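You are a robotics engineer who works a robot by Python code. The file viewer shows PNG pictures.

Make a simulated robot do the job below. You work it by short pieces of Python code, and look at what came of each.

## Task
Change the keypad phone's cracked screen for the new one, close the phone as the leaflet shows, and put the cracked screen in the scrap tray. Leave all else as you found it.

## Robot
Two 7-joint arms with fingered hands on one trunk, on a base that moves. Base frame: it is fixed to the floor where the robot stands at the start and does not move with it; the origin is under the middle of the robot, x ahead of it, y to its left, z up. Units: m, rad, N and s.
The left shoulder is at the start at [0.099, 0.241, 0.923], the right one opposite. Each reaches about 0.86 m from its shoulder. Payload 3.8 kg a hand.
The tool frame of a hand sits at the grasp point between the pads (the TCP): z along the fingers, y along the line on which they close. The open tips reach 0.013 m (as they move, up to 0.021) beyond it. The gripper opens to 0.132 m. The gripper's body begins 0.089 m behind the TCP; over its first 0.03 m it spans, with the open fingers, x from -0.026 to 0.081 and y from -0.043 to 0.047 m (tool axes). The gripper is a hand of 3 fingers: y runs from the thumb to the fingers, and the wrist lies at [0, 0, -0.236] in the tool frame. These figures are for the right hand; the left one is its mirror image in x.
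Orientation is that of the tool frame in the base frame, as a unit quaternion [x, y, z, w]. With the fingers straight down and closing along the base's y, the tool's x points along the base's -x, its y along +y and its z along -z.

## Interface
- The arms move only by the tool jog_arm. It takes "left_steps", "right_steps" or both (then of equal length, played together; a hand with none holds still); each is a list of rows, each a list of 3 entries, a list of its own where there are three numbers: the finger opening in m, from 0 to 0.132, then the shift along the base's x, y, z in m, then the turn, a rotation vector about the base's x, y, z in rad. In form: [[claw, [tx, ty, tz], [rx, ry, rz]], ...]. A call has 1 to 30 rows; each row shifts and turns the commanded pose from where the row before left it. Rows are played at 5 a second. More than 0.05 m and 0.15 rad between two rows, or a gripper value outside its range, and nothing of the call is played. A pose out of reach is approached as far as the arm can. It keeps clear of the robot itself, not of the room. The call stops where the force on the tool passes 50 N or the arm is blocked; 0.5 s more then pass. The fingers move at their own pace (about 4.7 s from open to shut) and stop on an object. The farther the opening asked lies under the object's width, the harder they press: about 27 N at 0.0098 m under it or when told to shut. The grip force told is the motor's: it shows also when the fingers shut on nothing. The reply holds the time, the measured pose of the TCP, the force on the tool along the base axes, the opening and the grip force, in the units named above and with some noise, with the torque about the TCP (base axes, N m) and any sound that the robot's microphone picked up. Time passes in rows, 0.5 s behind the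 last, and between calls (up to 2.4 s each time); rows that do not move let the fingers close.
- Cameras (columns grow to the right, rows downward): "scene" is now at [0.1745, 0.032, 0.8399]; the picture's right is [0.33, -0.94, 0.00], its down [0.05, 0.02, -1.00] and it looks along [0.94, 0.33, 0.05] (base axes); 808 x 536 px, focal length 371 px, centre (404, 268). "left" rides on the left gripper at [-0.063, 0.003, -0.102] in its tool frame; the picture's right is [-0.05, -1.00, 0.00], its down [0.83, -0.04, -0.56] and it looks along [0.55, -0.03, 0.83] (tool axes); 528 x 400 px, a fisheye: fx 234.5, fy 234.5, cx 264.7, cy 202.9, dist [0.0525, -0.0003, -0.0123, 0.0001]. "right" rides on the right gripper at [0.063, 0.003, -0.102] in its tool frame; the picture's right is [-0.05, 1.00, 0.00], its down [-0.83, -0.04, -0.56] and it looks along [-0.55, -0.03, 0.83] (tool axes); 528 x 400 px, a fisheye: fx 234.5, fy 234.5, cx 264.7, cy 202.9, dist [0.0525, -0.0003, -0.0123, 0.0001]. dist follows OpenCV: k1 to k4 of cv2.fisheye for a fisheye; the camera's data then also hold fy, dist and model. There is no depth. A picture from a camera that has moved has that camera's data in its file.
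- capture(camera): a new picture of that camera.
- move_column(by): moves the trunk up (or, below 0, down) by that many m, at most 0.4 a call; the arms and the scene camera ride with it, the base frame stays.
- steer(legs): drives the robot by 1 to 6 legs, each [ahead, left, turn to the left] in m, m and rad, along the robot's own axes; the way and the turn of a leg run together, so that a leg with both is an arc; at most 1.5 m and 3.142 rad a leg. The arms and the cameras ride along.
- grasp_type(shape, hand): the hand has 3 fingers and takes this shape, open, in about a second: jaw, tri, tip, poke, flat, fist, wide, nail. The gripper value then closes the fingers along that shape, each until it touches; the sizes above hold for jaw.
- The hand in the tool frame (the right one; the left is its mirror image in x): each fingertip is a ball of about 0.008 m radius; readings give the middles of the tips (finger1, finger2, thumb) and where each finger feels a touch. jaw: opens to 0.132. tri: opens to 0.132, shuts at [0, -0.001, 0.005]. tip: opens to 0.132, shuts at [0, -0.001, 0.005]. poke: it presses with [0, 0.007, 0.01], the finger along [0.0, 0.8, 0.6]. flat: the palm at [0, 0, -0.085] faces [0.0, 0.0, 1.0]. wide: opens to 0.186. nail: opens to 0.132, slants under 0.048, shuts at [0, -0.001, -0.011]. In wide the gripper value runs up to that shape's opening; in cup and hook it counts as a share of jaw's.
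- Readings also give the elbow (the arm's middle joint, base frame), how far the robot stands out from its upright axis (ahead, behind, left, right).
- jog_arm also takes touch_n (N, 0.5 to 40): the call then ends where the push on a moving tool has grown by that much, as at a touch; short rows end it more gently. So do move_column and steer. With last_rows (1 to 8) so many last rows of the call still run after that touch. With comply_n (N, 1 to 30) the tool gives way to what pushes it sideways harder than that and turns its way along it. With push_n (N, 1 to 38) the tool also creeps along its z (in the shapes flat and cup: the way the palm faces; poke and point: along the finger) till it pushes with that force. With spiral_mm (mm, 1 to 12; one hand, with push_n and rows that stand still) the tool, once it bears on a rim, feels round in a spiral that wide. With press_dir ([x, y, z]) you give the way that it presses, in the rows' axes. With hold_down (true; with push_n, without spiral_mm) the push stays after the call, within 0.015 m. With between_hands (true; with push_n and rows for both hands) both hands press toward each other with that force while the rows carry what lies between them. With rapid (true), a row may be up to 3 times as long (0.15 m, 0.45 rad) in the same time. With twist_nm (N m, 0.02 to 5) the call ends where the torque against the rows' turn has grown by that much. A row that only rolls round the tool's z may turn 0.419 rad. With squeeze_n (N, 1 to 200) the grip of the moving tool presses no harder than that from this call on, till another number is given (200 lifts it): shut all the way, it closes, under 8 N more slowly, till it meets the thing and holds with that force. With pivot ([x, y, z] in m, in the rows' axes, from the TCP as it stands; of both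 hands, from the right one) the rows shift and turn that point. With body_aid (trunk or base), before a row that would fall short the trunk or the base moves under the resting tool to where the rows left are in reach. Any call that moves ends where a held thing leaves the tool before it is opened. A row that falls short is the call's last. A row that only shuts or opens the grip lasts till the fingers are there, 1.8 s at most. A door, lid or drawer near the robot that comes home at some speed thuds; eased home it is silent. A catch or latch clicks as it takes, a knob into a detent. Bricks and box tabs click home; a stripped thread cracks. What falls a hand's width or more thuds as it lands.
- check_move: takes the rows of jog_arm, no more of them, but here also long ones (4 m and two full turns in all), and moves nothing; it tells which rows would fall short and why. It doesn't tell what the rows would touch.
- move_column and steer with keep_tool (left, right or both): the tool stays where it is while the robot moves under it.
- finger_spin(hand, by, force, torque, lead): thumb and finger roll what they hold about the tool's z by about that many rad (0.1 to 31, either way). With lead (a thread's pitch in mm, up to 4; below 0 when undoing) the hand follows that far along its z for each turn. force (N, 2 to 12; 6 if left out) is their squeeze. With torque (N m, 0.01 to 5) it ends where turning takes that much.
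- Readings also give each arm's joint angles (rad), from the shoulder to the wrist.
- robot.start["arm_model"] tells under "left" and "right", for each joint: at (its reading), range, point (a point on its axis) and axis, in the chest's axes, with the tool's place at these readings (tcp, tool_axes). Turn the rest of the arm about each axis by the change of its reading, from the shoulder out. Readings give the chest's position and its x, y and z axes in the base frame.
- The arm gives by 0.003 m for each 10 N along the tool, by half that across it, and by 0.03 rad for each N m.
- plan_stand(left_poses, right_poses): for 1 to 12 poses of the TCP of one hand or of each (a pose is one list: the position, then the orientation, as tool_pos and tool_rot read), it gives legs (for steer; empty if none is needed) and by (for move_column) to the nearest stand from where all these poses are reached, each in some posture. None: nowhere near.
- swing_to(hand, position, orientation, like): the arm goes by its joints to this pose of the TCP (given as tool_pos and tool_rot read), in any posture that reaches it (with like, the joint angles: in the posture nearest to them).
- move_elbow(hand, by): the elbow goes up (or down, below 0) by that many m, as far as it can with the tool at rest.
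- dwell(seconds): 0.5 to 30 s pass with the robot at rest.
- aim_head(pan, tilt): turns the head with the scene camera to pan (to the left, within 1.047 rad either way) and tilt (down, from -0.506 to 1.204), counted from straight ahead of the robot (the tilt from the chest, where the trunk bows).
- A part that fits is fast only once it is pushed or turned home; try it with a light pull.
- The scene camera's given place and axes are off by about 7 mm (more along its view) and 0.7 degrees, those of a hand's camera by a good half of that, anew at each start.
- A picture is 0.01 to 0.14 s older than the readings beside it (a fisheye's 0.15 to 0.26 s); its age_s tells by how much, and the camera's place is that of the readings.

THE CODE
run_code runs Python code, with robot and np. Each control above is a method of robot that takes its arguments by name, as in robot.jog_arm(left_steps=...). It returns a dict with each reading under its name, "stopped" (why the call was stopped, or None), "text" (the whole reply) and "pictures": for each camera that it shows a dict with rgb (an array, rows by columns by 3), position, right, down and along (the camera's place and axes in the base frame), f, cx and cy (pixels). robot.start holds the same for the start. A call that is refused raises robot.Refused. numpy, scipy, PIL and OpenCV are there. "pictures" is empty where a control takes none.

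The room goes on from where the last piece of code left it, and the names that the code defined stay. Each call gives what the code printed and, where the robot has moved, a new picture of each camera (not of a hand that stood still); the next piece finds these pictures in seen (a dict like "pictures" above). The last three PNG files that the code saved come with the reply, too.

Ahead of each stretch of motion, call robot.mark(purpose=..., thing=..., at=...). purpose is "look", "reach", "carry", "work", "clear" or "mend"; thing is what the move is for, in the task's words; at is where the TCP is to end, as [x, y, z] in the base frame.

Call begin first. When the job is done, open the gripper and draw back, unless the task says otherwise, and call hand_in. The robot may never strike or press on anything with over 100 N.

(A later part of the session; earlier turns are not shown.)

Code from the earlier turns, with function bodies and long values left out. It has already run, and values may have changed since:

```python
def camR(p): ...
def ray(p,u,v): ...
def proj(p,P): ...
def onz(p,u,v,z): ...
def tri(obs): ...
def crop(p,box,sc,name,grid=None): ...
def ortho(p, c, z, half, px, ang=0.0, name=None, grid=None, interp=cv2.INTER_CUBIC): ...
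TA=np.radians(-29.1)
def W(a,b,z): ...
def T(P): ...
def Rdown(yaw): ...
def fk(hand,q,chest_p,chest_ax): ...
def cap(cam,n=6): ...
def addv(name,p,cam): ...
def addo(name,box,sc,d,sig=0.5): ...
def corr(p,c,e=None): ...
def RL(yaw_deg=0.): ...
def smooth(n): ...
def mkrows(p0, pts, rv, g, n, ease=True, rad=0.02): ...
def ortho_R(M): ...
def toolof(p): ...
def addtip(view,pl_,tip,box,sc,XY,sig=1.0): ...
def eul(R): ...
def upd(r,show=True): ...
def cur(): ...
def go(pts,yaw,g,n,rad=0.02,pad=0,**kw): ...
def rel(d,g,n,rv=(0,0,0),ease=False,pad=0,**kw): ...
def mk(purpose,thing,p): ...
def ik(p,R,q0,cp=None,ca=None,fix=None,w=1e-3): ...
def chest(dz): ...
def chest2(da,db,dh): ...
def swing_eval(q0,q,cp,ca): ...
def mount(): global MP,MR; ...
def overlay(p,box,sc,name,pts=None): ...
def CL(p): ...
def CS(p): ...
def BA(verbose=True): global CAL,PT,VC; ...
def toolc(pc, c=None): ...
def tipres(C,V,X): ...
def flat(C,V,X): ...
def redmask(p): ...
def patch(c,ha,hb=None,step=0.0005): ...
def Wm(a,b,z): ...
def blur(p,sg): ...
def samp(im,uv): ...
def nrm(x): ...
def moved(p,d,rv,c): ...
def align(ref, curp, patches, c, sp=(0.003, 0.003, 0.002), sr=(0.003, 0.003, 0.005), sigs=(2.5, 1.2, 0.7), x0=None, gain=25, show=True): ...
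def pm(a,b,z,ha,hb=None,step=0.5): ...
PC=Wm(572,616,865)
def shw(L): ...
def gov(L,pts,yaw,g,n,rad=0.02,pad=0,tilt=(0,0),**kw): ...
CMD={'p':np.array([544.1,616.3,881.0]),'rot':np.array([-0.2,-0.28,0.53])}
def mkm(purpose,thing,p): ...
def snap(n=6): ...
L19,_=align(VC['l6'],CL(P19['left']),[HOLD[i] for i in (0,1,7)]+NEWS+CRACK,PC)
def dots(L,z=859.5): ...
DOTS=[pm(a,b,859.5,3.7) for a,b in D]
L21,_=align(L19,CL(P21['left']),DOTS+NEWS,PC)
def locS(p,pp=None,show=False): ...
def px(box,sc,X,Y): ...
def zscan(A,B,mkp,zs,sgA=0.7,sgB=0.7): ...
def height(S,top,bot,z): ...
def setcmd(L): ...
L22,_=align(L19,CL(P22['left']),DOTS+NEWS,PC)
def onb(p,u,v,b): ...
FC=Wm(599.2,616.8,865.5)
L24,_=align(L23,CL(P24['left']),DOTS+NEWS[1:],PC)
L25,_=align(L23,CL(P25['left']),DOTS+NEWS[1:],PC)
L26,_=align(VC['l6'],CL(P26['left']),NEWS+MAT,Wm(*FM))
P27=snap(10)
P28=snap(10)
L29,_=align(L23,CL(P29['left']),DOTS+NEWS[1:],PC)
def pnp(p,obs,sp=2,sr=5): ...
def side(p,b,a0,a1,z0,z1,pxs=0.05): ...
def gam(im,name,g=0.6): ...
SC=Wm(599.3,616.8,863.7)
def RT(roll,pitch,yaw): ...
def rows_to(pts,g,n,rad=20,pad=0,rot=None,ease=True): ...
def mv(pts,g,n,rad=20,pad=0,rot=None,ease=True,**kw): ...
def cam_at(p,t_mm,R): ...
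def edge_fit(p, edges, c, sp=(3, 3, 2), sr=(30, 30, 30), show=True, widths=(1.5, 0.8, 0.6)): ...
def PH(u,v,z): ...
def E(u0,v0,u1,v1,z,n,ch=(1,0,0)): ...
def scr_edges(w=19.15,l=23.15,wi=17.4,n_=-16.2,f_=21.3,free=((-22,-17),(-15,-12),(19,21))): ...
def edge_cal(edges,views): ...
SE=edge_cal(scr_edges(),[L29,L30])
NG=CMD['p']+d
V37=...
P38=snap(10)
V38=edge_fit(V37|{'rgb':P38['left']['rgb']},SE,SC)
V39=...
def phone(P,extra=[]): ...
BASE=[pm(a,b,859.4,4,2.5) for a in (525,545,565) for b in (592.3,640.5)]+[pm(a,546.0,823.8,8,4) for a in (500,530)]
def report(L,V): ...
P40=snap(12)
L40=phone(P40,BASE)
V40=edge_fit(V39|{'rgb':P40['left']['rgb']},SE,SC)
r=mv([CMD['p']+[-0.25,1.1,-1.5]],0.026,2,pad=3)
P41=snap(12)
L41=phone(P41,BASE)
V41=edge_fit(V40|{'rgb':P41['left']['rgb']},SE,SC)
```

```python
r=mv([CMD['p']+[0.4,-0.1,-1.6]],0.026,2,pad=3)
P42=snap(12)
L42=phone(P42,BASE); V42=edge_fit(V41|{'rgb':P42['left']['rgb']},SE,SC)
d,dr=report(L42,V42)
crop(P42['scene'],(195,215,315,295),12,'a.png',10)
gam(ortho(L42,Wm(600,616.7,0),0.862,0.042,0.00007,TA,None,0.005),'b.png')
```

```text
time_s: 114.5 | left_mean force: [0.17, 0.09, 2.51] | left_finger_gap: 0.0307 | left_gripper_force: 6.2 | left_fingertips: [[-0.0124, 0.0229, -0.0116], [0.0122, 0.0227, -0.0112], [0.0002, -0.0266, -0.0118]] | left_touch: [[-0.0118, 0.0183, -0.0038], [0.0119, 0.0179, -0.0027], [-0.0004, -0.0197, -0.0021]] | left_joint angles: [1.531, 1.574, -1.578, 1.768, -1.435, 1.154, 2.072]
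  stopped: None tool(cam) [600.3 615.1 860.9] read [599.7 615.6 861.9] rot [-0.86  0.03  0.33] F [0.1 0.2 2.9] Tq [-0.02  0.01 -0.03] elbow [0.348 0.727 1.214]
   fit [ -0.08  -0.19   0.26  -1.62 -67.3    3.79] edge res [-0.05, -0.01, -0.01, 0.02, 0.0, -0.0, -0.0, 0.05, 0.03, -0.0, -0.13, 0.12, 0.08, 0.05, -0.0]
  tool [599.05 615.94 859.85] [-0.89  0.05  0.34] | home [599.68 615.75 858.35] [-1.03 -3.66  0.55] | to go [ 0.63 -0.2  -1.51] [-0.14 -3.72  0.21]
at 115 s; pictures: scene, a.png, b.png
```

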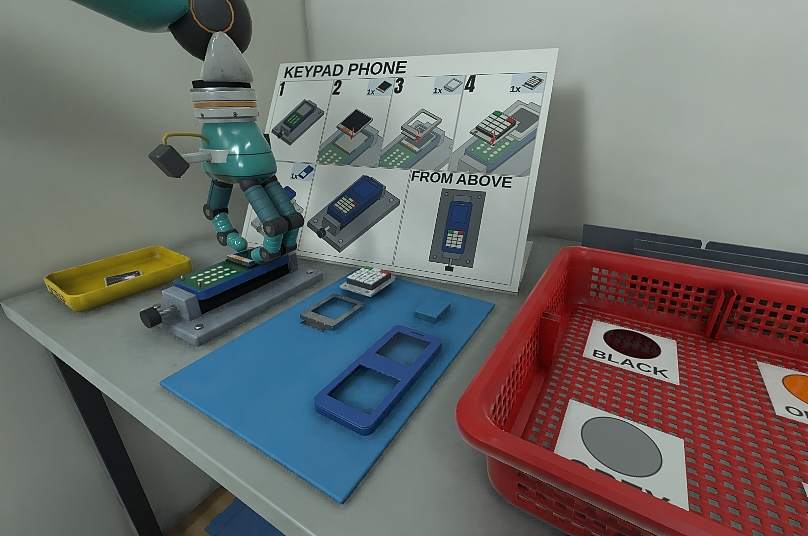

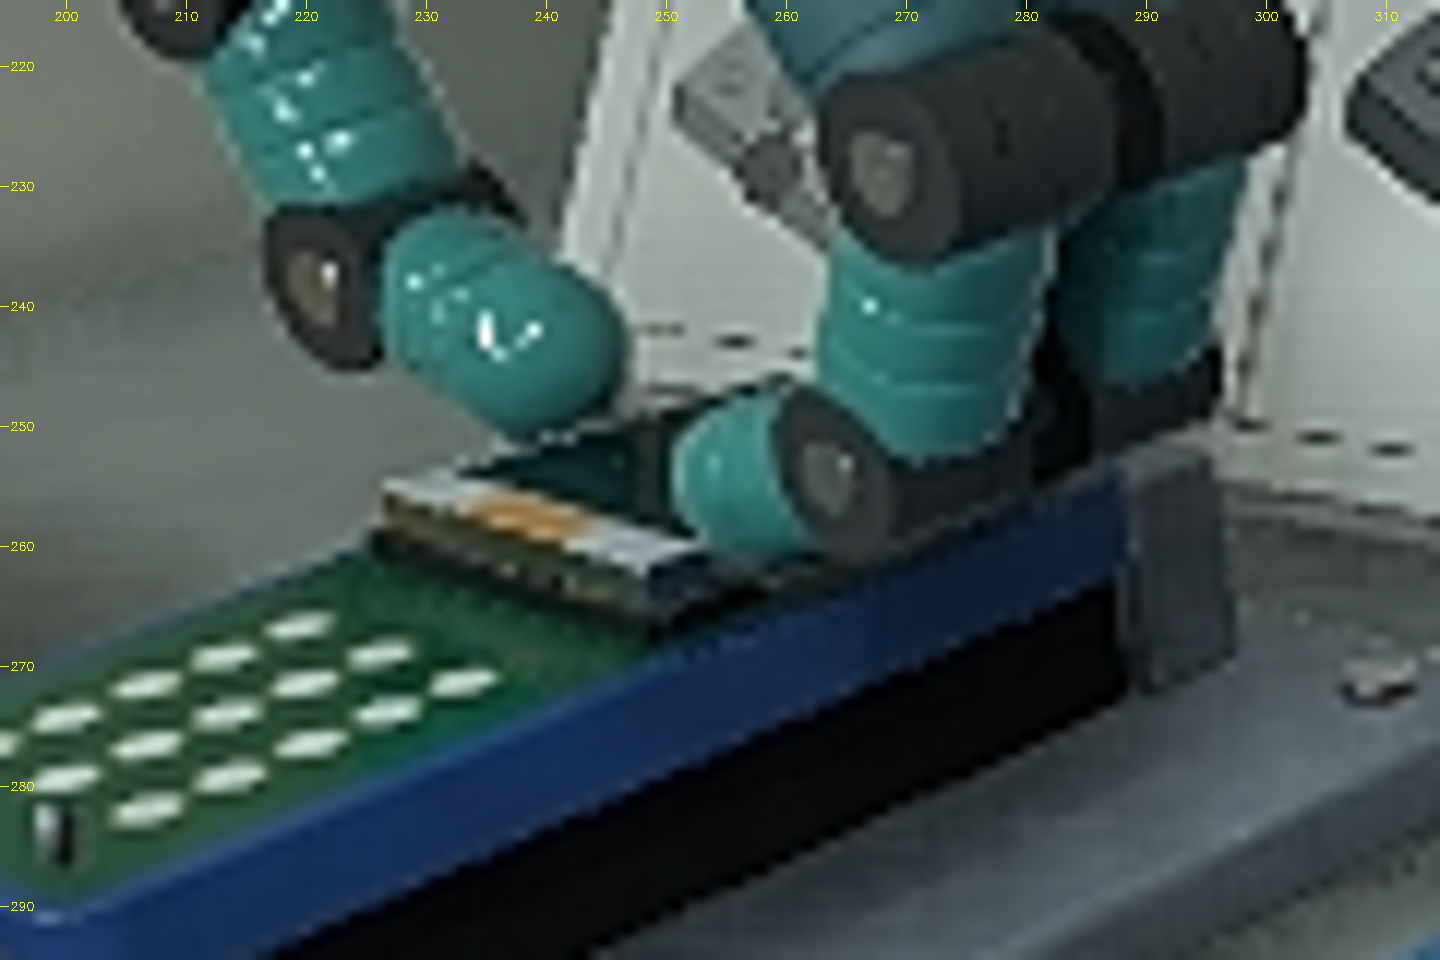

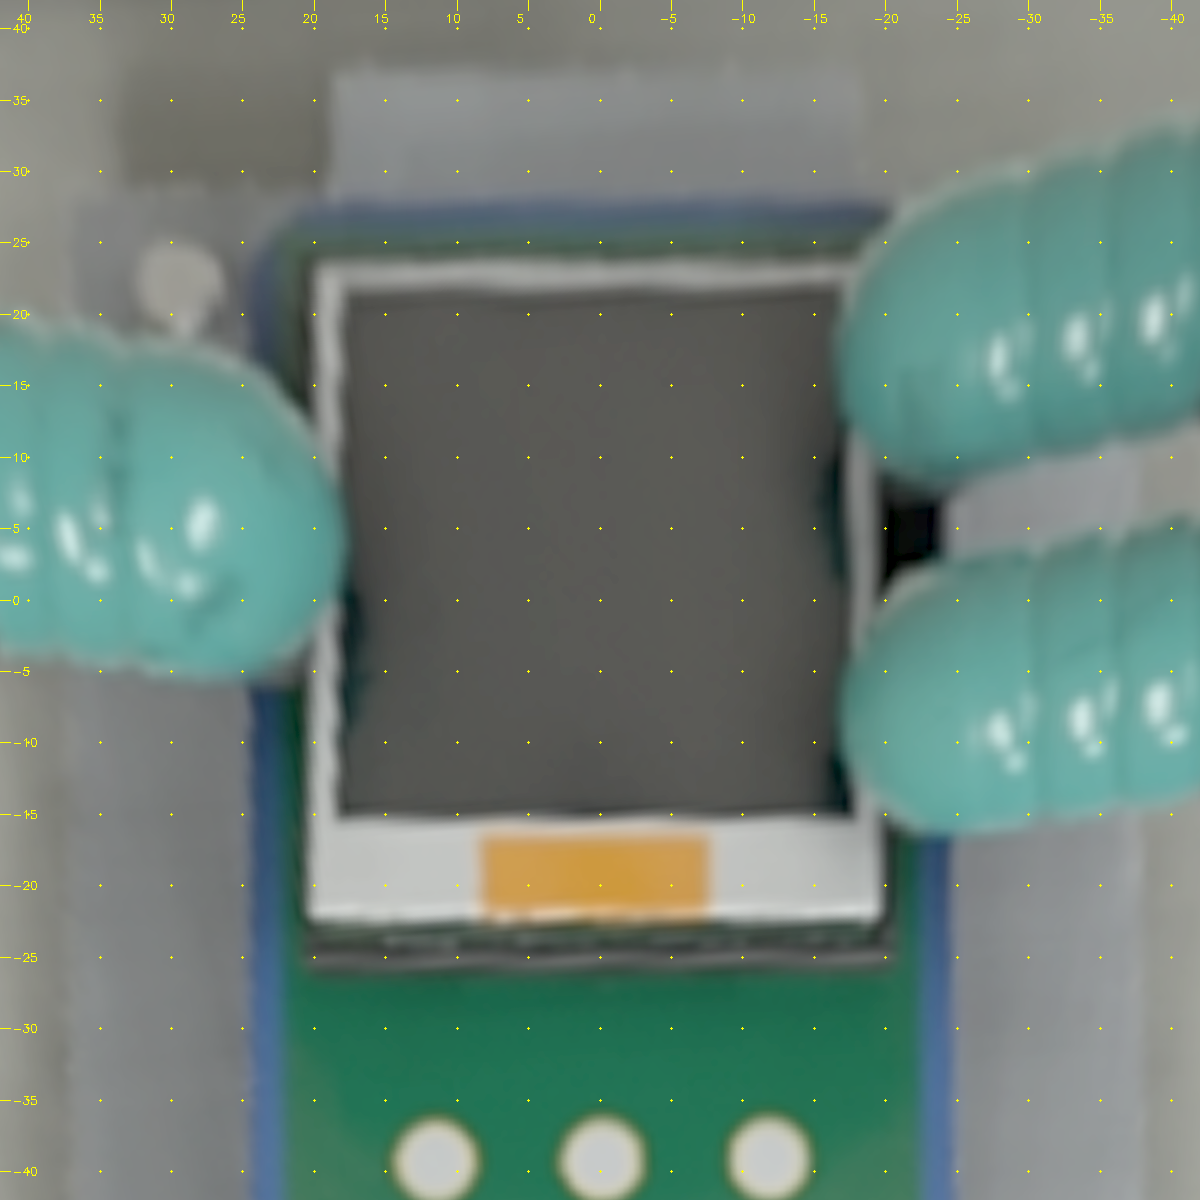

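```python
r=mv([CMD['p']+[0.75,-0.15,0.0]],0.026,2,pad=3)
P43=snap(12)
L43=phone(P43,BASE); V43=edge_fit(V42|{'rgb':P43['left']['rgb']},SE,SC)
d,dr=report(L43,V43)
def corners(L,V,pts):
    t,R=toolc(L); v,Rv=toolc(V)
    for u,w,z in pts:
        X=Wm(*PH(u,w,z)); print('   corner',(u,w),(T(t+R@Rv.T@(X-v)-X)*1000).round(2))
SCO=[(u,w,860) for u in (-23.1,23.1) for w in (-19.1,19.1)]
corners(L42,V42,SCO); corners(L43,V43,SCO)
crop(P43['scene'],(195,215,315,295),12,'a.png',10)
gam(ortho(L43,Wm(600,616.7,0),0.862,0.042,0.00007,TA,None,0.005),'b.png')
```

```text
time_s: 115.6 | left_mean force: [-0.64, -0.09, 0.73] | left_finger_gap: 0.0304 | left_gripper_force: 5.6 | left_fingertips: [[-0.0124, 0.0229, -0.0116], [0.0122, 0.0227, -0.0112], [0.0002, -0.0266, -0.0118]] | left_touch: [[-0.0133, 0.0175, -0.0037], [0.0114, 0.0182, -0.0027], [0.0012, -0.0201, -0.0023]] | left_joint angles: [1.531, 1.573, -1.578, 1.766, -1.436, 1.15, 2.072]
  stopped: None tool(cam) [600.1 615.6 859.7] read [600.9 616.4 861.4] rot [-0.79 -0.1   0.33] F [-0.8 -1.5  0.6] Tq [ 0.01  0.03 -0.02] elbow [0.348 0.727 1.214]
   fit [ 0.13  0.12 -0.07  3.34 39.73 -1.37] edge res [-0.01, -0.01, -0.0, 0.03, 0.03, -0.05, 0.02, 0.04, 0.01, 0.03, -0.05, -0.0, 0.0, 0.0, -0.05]
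  tool [599.78 616.18 859.15] [-0.87 -0.13  0.33] | home [599.6  615.89 858.26] [-0.83 -1.39  0.49] | to go [-0.17 -0.29 -0.88] [ 0.04 -1.26  0.16]
   corner (-23.1, -19.1) [-0.55  0.29  2.98]
   corner (-23.1, 19.1) [-0.39  0.29  3.08]
   corner (23.1, -19.1) [-0.65  0.1  -0.02]
   corner (23.1, 19.1) [-0.49  0.1   0.08]
   corner (-23.1, -19.1) [0.17 0.36 1.41]
   corner (-23.1, 19.1) [0.28 0.36 1.38]
   corner (23.1, -19.1) [0.15 0.23 0.4 ]
   corner (23.1, 19.1) [0.27 0.23 0.37]
at 116 s; pictures: scene, a.png, b.png
```

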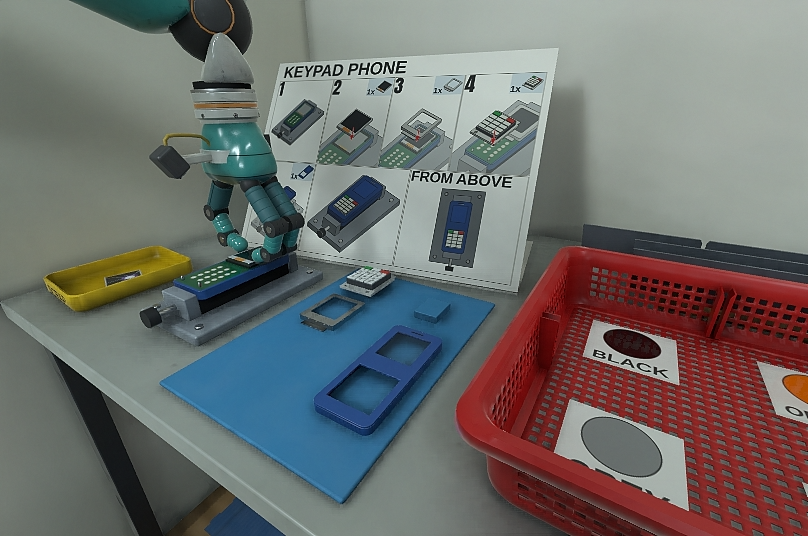

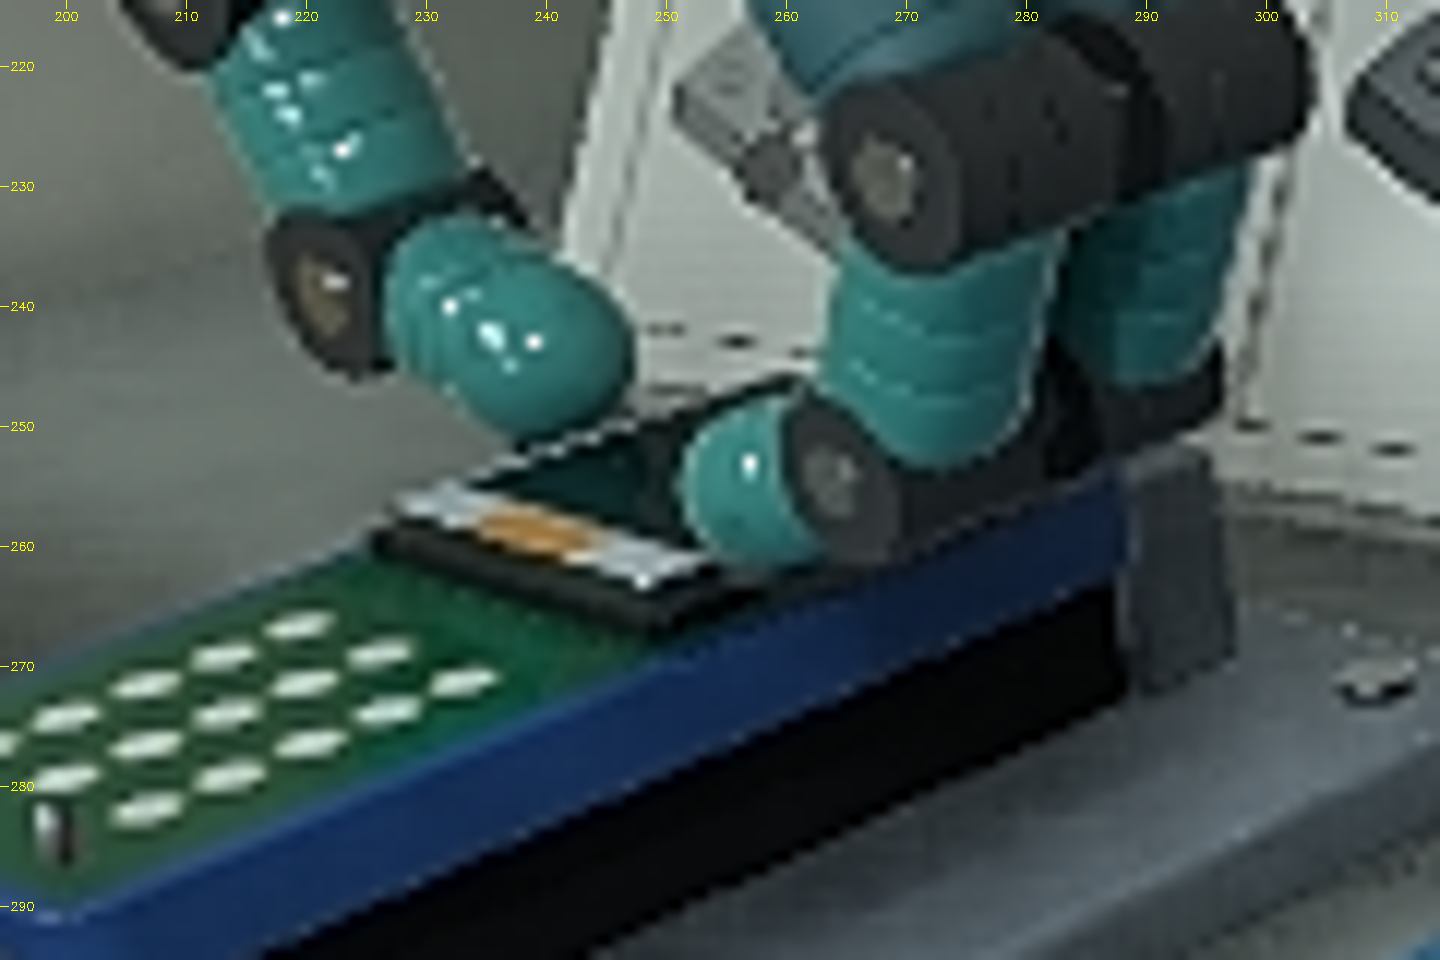

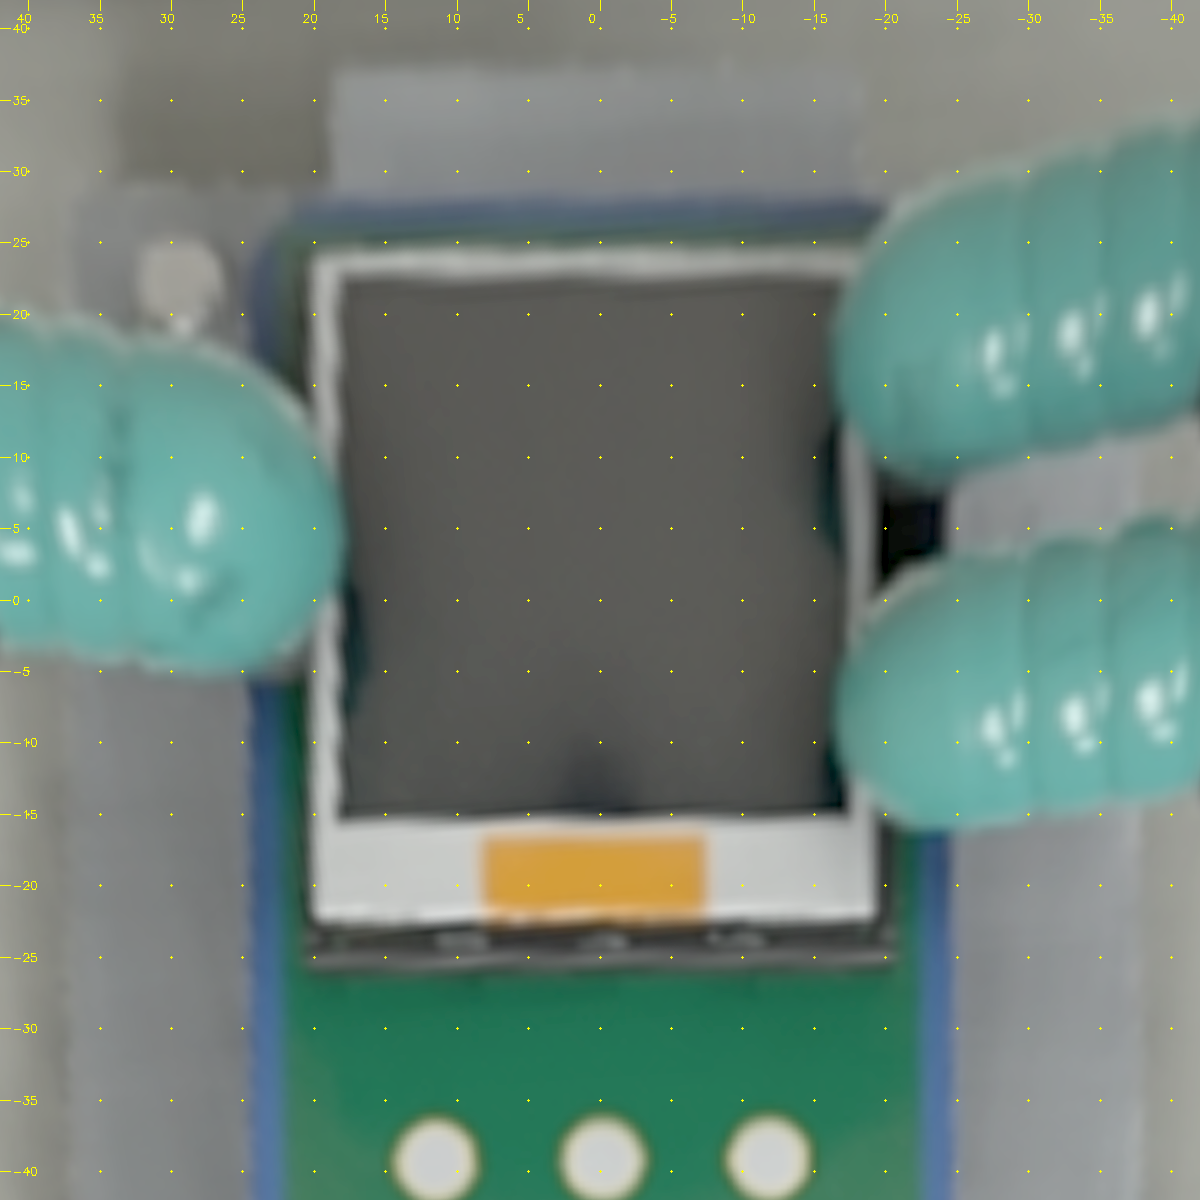

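```python
r=mv([CMD['p']+[-0.15,-0.25,-0.6]],0.026,1,pad=2)
P44=snap(8)
L44=phone(P44,BASE); V44=edge_fit(V43|{'rgb':P44['left']['rgb']},SE,SC); corners(L44,V44,SCO)
mkm("clear","new screen",CMD['p']+[0,0,6])
rows=[[0.040,[0,0,0],[0,0,0]]]*2+rows_to([CMD['p']+[0,0,6]],0.046,2,pad=2)[0]
r=upd(robot.jog_arm(left_steps=rows)); CMD['p']=CMD['p']+[0,0,6]
P45=snap(12)
L45=phone(P45,BASE); shw(L45); V45=edge_fit(L45,SE,SC); corners(L45,V45,SCO)
crop(P45['scene'],(195,215,315,295),12,'a.png',10)
ortho(L45,Wm(595,616.7,0),0.8637,0.042,0.00007,TA,'b.png',0.005);
```

```text
time_s: 116.3 | left_mean force: [-0.68, 1.0, 0.19] | left_finger_gap: 0.0304 | left_gripper_force: 5.4 | left_fingertips: [[-0.0124, 0.0229, -0.0116], [0.0122, 0.0227, -0.0112], [0.0002, -0.0266, -0.0118]] | left_touch: [[-0.0131, 0.0179, -0.0021], [0.0111, 0.018, -0.0033], [0.0006, -0.0198, -0.0029]] | left_joint angles: [1.531, 1.571, -1.578, 1.766, -1.436, 1.152, 2.075]
  stopped: None tool(cam) [600.3 615.2 859.8] read [601.  616.  861.5] rot [-0.75 -0.08  0.38] F [-1.2  0.3  0.3] Tq [-0.01 -0.05  0.04] elbow [0.345 0.726 1.213]
   fit [ 0.02 -0.07  0.02 -0.43 -0.45 -1.32] edge res [-0.05, 0.01, -0.0, 0.05, -0.01, -0.04, 0.01, 0.06, 0.04, 0.06, -0.12, 0.14, 0.03, -0.0, -0.05]
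   corner (-23.1, -19.1) [0.25 0.15 1.42]
   corner (-23.1, 19.1) [0.25 0.15 1.42]
   corner (23.1, -19.1) [0.24 0.15 0.34]
   corner (23.1, 19.1) [0.24 0.15 0.34]
time_s: 118.6 | left_mean force: [0.16, -0.15, -0.08] | left_finger_gap: 0.0469 | left_gripper_force: 0.0 | left_fingertips: [[-0.0122, 0.0306, -0.0099], [0.0125, 0.0313, -0.0097], [-0.0003, -0.0316, -0.011]] | left_joint angles: [1.538, 1.58, -1.571, 1.772, -1.431, 1.166, 2.072]
  stopped: None tool(cam) [600.3 616.4 865.5] read [599.6 615.8 867.8] rot [-0.83  0.05  0.31] F [ 0.1 -0.5  0.1] Tq [-0.01 -0.   -0.02] elbow [0.344 0.726 1.216]
   tool [599.96 615.89 865.61] [-0.79  0.02  0.32]
   fit [-0.26  0.42 -0.21  0.67 -3.06  0.44] edge res [0.1, -0.01, -0.0, 0.05, -0.02, -0.04, 0.0, -0.0, 0.02, -0.07, 0.04, 0.17, 0.15, -0.11, 0.01]
   corner (-23.1, -19.1) [ 0.24 -0.41  0.3 ]
   corner (-23.1, 19.1) [ 0.26 -0.41  0.27]
   corner (23.1, -19.1) [ 0.24 -0.43  0.15]
   corner (23.1, 19.1) [ 0.26 -0.43  0.13]
at 119 s; pictures: scene, left, a.png, b.png
```

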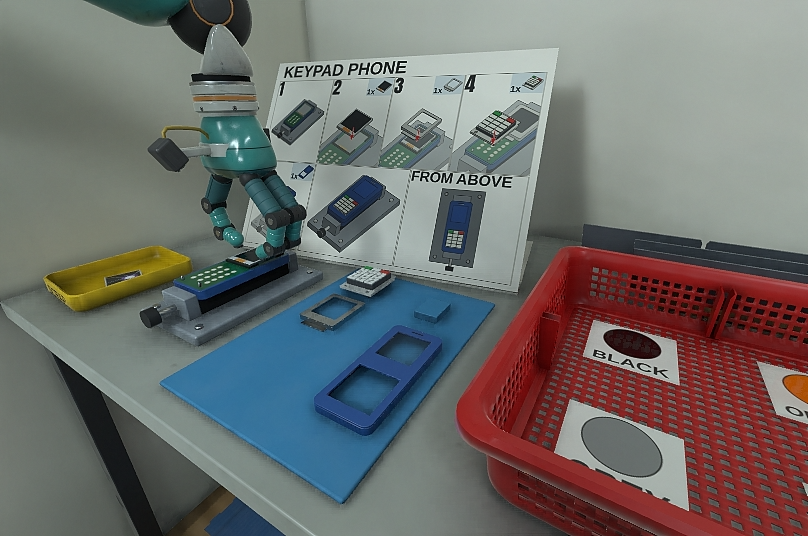

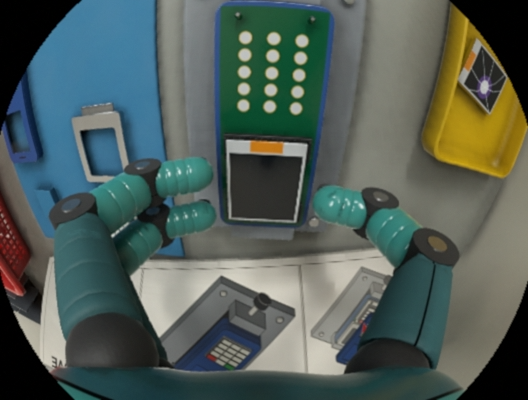

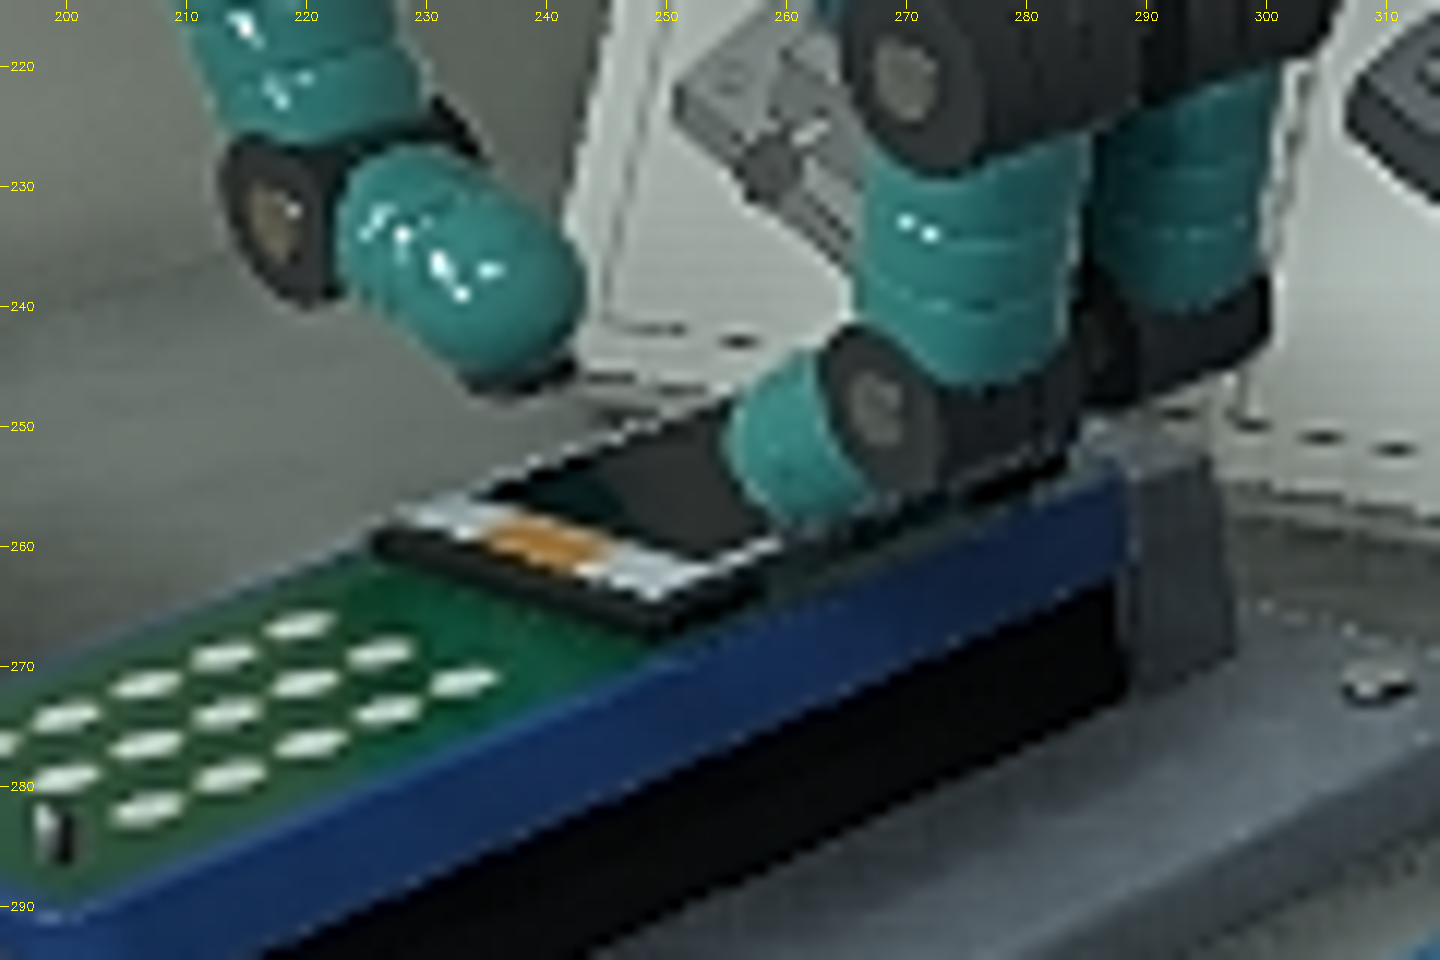

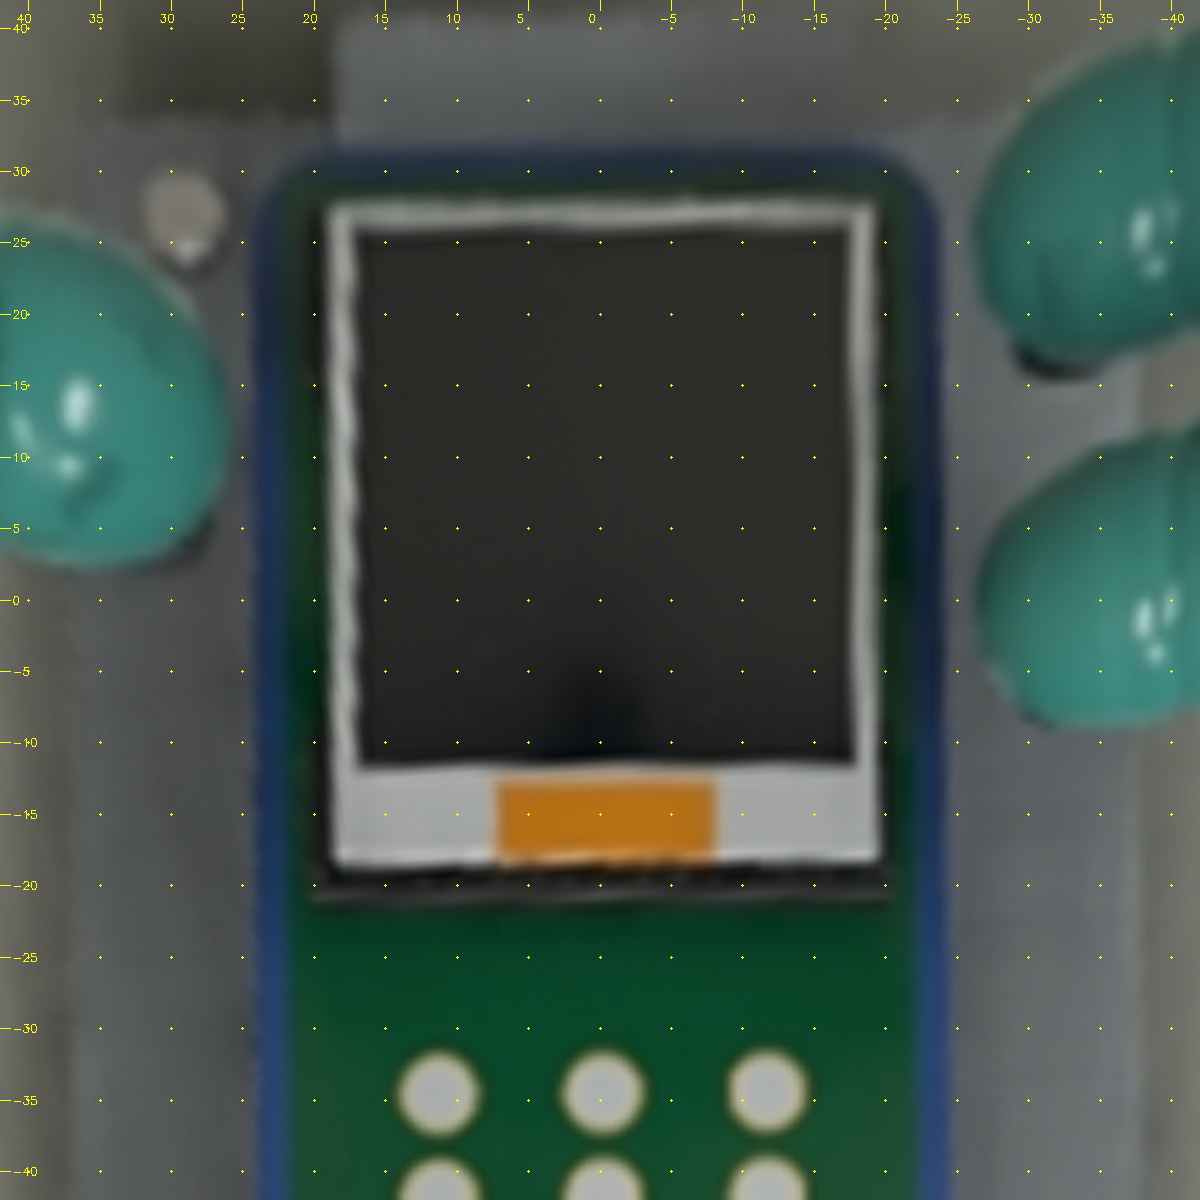

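```python
zf=865.5
FE=[E(-16,-14,-16,14,zf,(-1,0)),E(26.5,-17,26.5,17,zf,(-1,0)),E(-13,16.7,-2,16.7,zf,(0,1)),E(4,16.7,14,16.7,zf,(0,1)),E(-14,-16.7,-10,-16.7,zf,(0,-1)),E(-5,-16.7,14,-16.7,zf,(0,-1)),
    E(-24,22.4,-9,22.4,zf,(0,-1)),E(14,22.4,24,22.4,zf,(0,-1)),E(-24,-22.4,-18,-22.4,zf,(0,1)),E(0,-22.4,6,-22.4,zf,(0,1)),
    E(-30.5,15,-27.5,15,860.3,(0,-1)),E(-30.5,-15,-27.5,-15,860.3,(0,1))]
FE=edge_cal(FE,[L22,L21,L19])
for L in (L22,L21,L19,L24): edge_fit(L,FE,FC)
for nm,rgb in [('25',L25['rgb']),('26',L26['rgb']),('27',P27['left']['rgb']),('28',P28['left']['rgb'])]:
    V=edge_fit(L24|{'rgb':rgb},FE,FC); shw(V)
V28=V
CMD['p']=np.array([599.9,615.95,865.3])
mkm("reach","screen frame",(595.7,497,824.3))
r=mv([(599.9,616,882),(595.7,497,878),(595.7,497,831)],0.048,15,rad=24,rot=(-1.2,0.1,0.1),pad=2)
P46=snap(12)
V46=edge_fit(cam_at(P46['left'],(598.9,617.2,866.5),toolof(P46['left'])[1]),FE,FC,sr=(2,2,30)); shw(V46)
ortho(V46,Wm(595,616.7,0),0.8655,0.042,0.00007,TA,'b.png',0.005)
crop(P46['left'],(420,90,528,290),7,'c.png',10)
```

```text
0.27 103; -0.07 126; 0.03 39; 0.05 36; -0.01 15; -0.0 69; -0.17 54; -0.17 36; -0.04 21; -0.21 21; -0.07 9; -0.18 9; 
   fit [ 0.07 -0.03 -0.08  1.85 -1.53 -0.25] edge res [0.0, 0.01, 0.0, -0.0, -0.05, 0.0, 0.03, 0.03, -0.05, 0.04, 0.0, 0.05]
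   fit [0.   0.   0.01 0.11 2.45 0.57] edge res [0.03, -0.0, -0.01, 0.03, 0.0, 0.04, -0.03, 0.01, -0.0, 0.06, -0.03, -0.11]
   fit [-0.01  0.02 -0.01  0.36  0.22  0.87] edge res [0.04, -0.0, 0.0, -0.0, -0.01, -0.01, 0.02, 0.01, 0.02, -0.14, -0.01, -0.03]
   fit [ 0.02 -0.01 -0.05 -4.23 -0.19 -0.38] edge res [0.0, 0.02, 0.05, -0.07, 0.3, -0.05, 0.0, 0.02, -0.06, 0.1, 0.01, 0.09]
   fit [-2.04 -0.59  5.09  2.07 79.56 12.5 ] edge res [0.0, -0.0, -0.15, -0.26, 0.46, -0.11, -0.15, -0.08, None, -0.14, -0.0, None]
   tool [596.22 616.25 864.62] [-1.06  4.66  0.83]
   fit [ 0.02  0.41  0.19 -7.21 11.44  1.4 ] edge res [-0.0, -0.0, 0.0, -0.11, 0.04, -0.02, -0.02, -0.04, -0.04, 0.12, -0.05, 0.11]
   tool [598.68 617.2  859.67] [-1.59  0.76  0.15]
   fit [ 0.06  0.44  0.11 -9.41  9.    1.49] edge res [-0.0, -0.0, 0.01, -0.09, 0.05, -0.01, -0.01, -0.04, -0.0, 0.16, -0.18, 0.1]
   tool [598.74 617.22 859.59] [-1.72  0.62  0.15]
   fit [-0.09  0.38  0.08 -1.45  7.13  1.1 ] edge res [0.0, 0.03, -0.01, -0.1, 0.06, -0.0, 0.01, -0.03, -0.06, 0.05, -0.06, 0.14]
   tool [598.6  617.2  859.56] [-1.26  0.52  0.13]
time_s: 122.1 | left_mean force: [-0.12, -0.39, 0.18] | left_finger_gap: 0.0489 | left_gripper_force: 0.0 | left_fingertips: [[-0.0117, 0.0324, -0.0106], [0.0116, 0.0315, -0.0104], [0.0002, -0.0333, -0.0119]] | left_joint angles: [1.545, 1.356, -1.576, 1.902, -1.576, 1.145, 2.447]
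  stopped: None tool(cam) [596.  498.1 830.4] read [596.  498.1 831.2] rot [-1.    0.46 -0.18] F [-0.3 -0.6  0.6] Tq [ 0.04  0.01 -0.02] elbow [0.402 0.69  1.193]
   fit [-0.33  0.9   0.02 -0.49  2.38  1.24] edge res [0.04, -0.01, -0.05, -0.09, -0.11, -0.04, -0.01, 0.0, -0.08, -0.05, 0.23, 0.08]
   tool [598.58 618.1  866.52] [-1.03  0.59 -0.11]
at 122 s; pictures: scene, left, b.png, c.png
```

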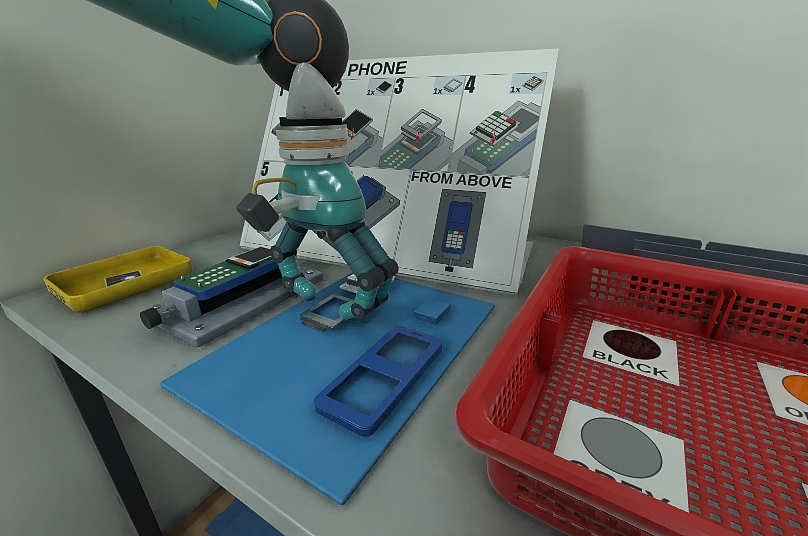

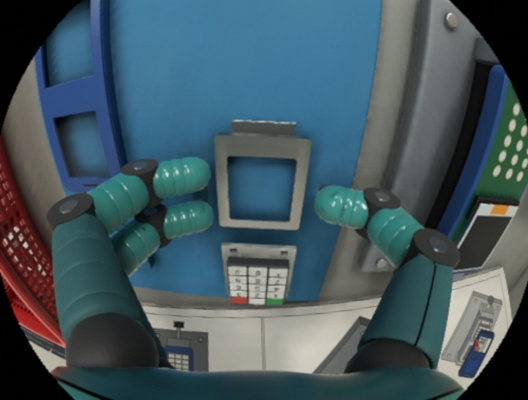

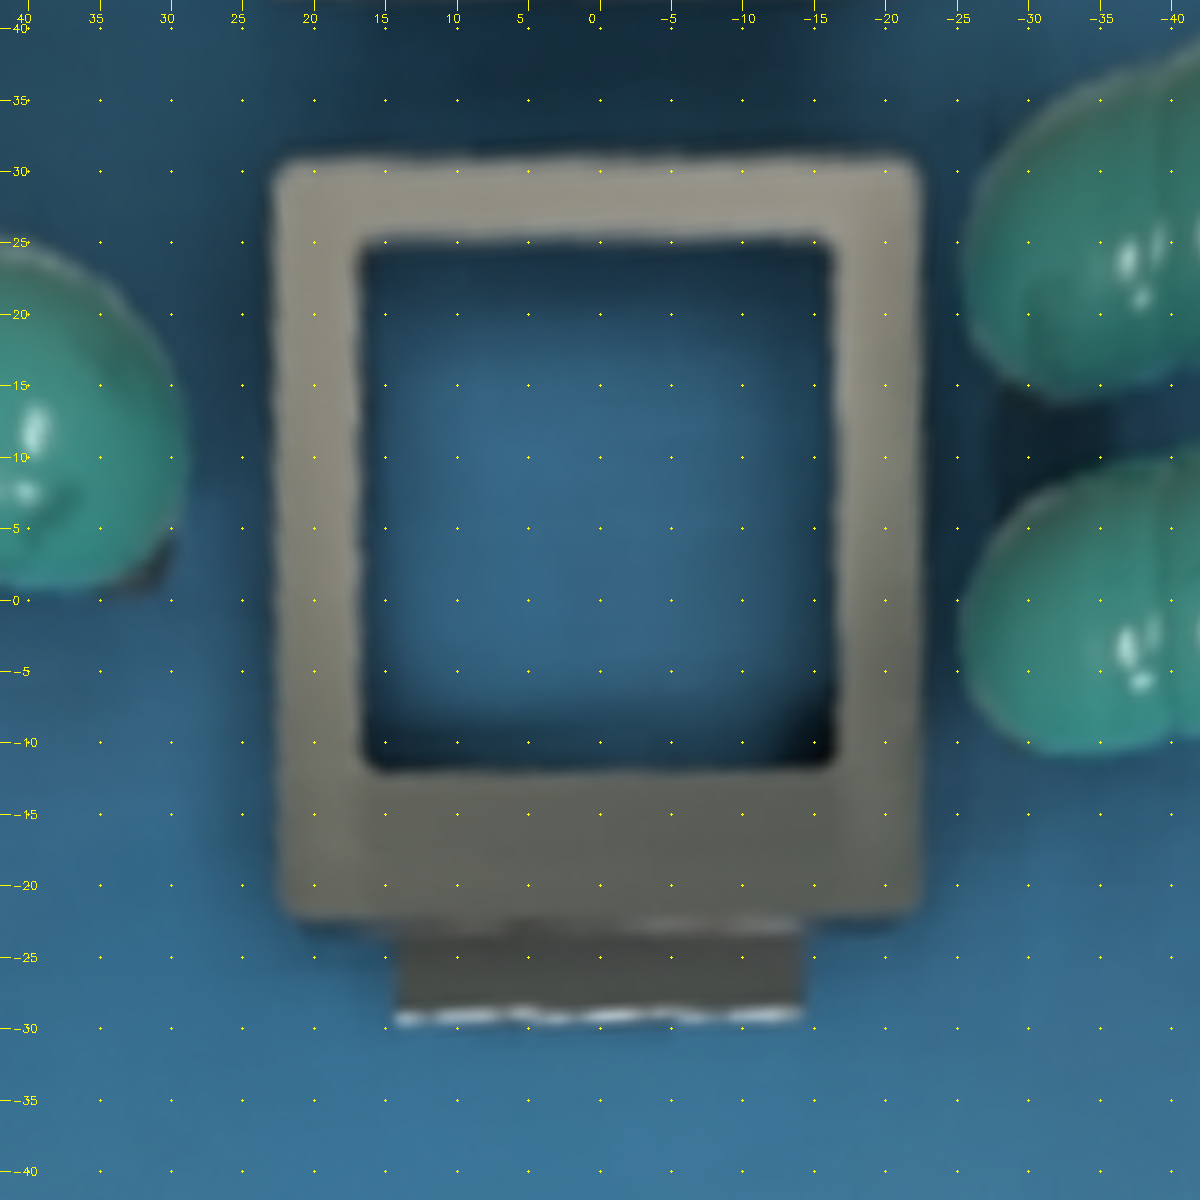

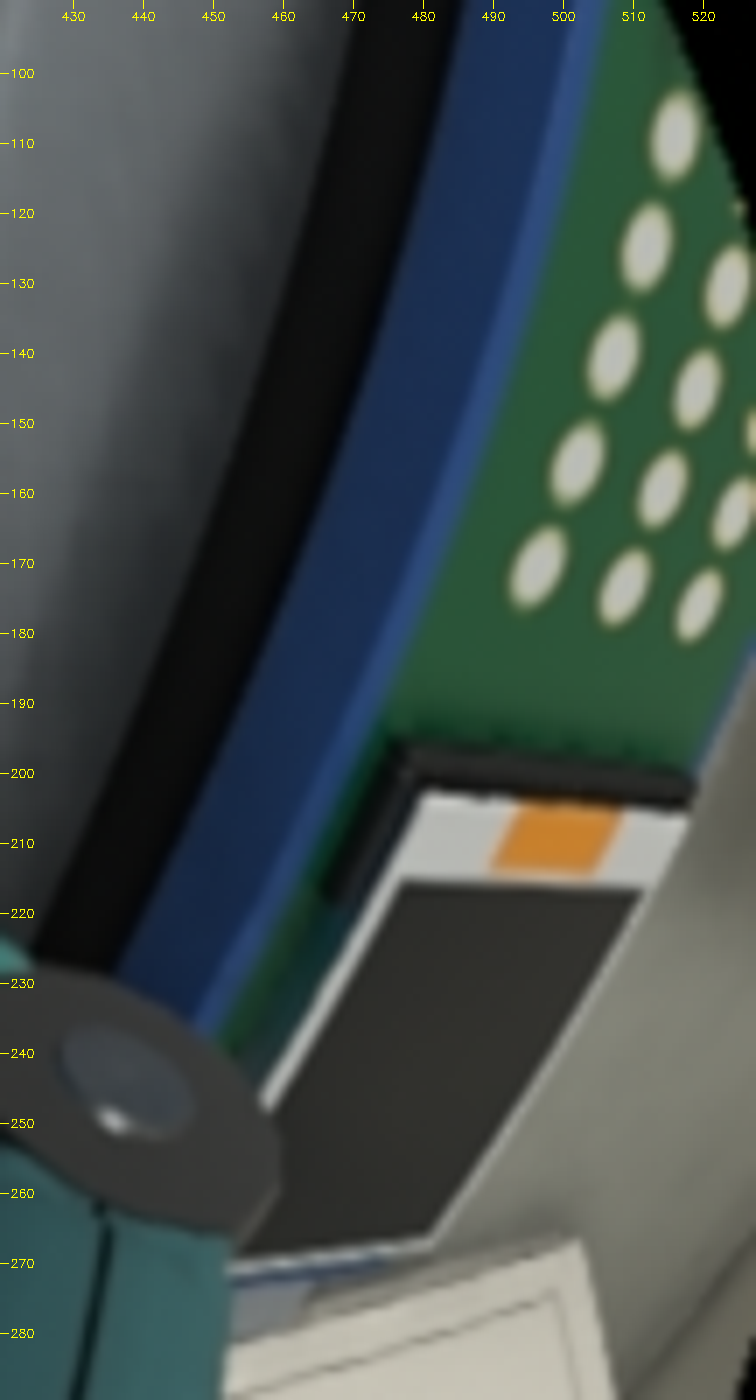

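```python
FP=CMD['p']+[0.4,-1.2,-6.8]
r=mv([FP+[0,0,5],FP],0.048,4,rad=3,rot=(-1.1,0.0,0.45),pad=1)
r=mv([FP],0.030,1,pad=4,squeeze_n=10)
P47=snap(8)
V47=edge_fit(V28|{'rgb':P47['left']['rgb']},FE,FC); shw(V47)
if len(r.get('left_touch') or [])==3 and r['left_finger_gap']>0.036:
    mkm("carry","screen frame",(599,617,859.7))
    r=mv([FP+[0,0,10]],0.030,4,pad=1)
    P48=snap(12)
    V48=edge_fit(V47|{'rgb':P48['left']['rgb']},FE,FC); shw(V48)
    ortho(V48,Wm(595,616.7,0),0.8655,0.042,0.00007,TA,'b.png',0.005)
```

```text
time_s: 123.2 | left_finger_gap: 0.0489 | left_gripper_force: 0.0 | left_fingertips: [[-0.0117, 0.0324, -0.0106], [0.0116, 0.0315, -0.0104], [0.0002, -0.0333, -0.0119]] | left_joint angles: [1.532, 1.342, -1.58, 1.894, -1.588, 1.134, 2.461]
  stopped: None tool(cam) [599.  496.5 824. ] read [595.6 495.6 825.2] rot [-0.99  0.36  0.36] F [-0.2  0.1  0.9] Tq [0.01 0.02 0.04] elbow [0.407 0.692 1.183]
time_s: 125.0 | left_mean force: [0.12, 0.09, 0.44] | left_finger_gap: 0.0364 | left_gripper_force: 10.2 | left_fingertips: [[-0.0126, 0.0261, -0.0099], [0.0124, 0.026, -0.0106], [-0.0003, -0.0289, -0.0113]] | left_touch: [[-0.0122, 0.0219, -0.0036], [0.0122, 0.0224, -0.0032], [0.0002, -0.0229, -0.0027]] | left_joint angles: [1.534, 1.344, -1.58, 1.894, -1.588, 1.136, 2.461]
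  stopped: None tool(cam) [595.6 495.6 825.3] read [596.1 496.2 824.2] rot [-1.03  0.42  0.28] F [-0.5  0.3  0. ] Tq [ 0.   -0.01  0.02] elbow [0.405 0.691 1.188]
   fit [ 0.87 -1.13  0.18  2.61  1.05  5.71] edge res [0.0, -0.0, -0.03, -0.1, -0.02, -0.06, -0.05, -0.04, -0.02, -0.09, 0.37, None]
   tool [599.46 616.09 859.75] [-1.12  0.57  0.46]
time_s: 126.1 | left_finger_gap: 0.0364 | left_gripper_force: 9.9 | left_fingertips: [[-0.0126, 0.0261, -0.0099], [0.0124, 0.026, -0.0106], [-0.0003, -0.0289, -0.0113]] | left_touch: [[-0.012, 0.0226, -0.0025], [0.012, 0.0227, -0.0031], [-0.0005, -0.0236, -0.0025]] | left_joint angles: [1.548, 1.358, -1.567, 1.906, -1.573, 1.155, 2.457]
  stopped: None tool(cam) [597.6 495.5 835.6] read [596.6 495.8 836.3] rot [-1.02  0.36  0.3 ] F [-1.   0.2  0.1] Tq [ 0.   -0.01 -0.01] elbow [0.399 0.692 1.192]
   fit [-0.06  0.01  0.11  2.85  2.45  0.62] edge res [-0.01, 0.0, 0.0, -0.14, 0.0, -0.05, -0.06, -0.01, -0.06, 0.0, 0.29, 0.05]
   tool [599.38 616.11 859.86] [-0.95  0.71  0.5 ]
at 126 s; pictures: scene, left, b.png
```

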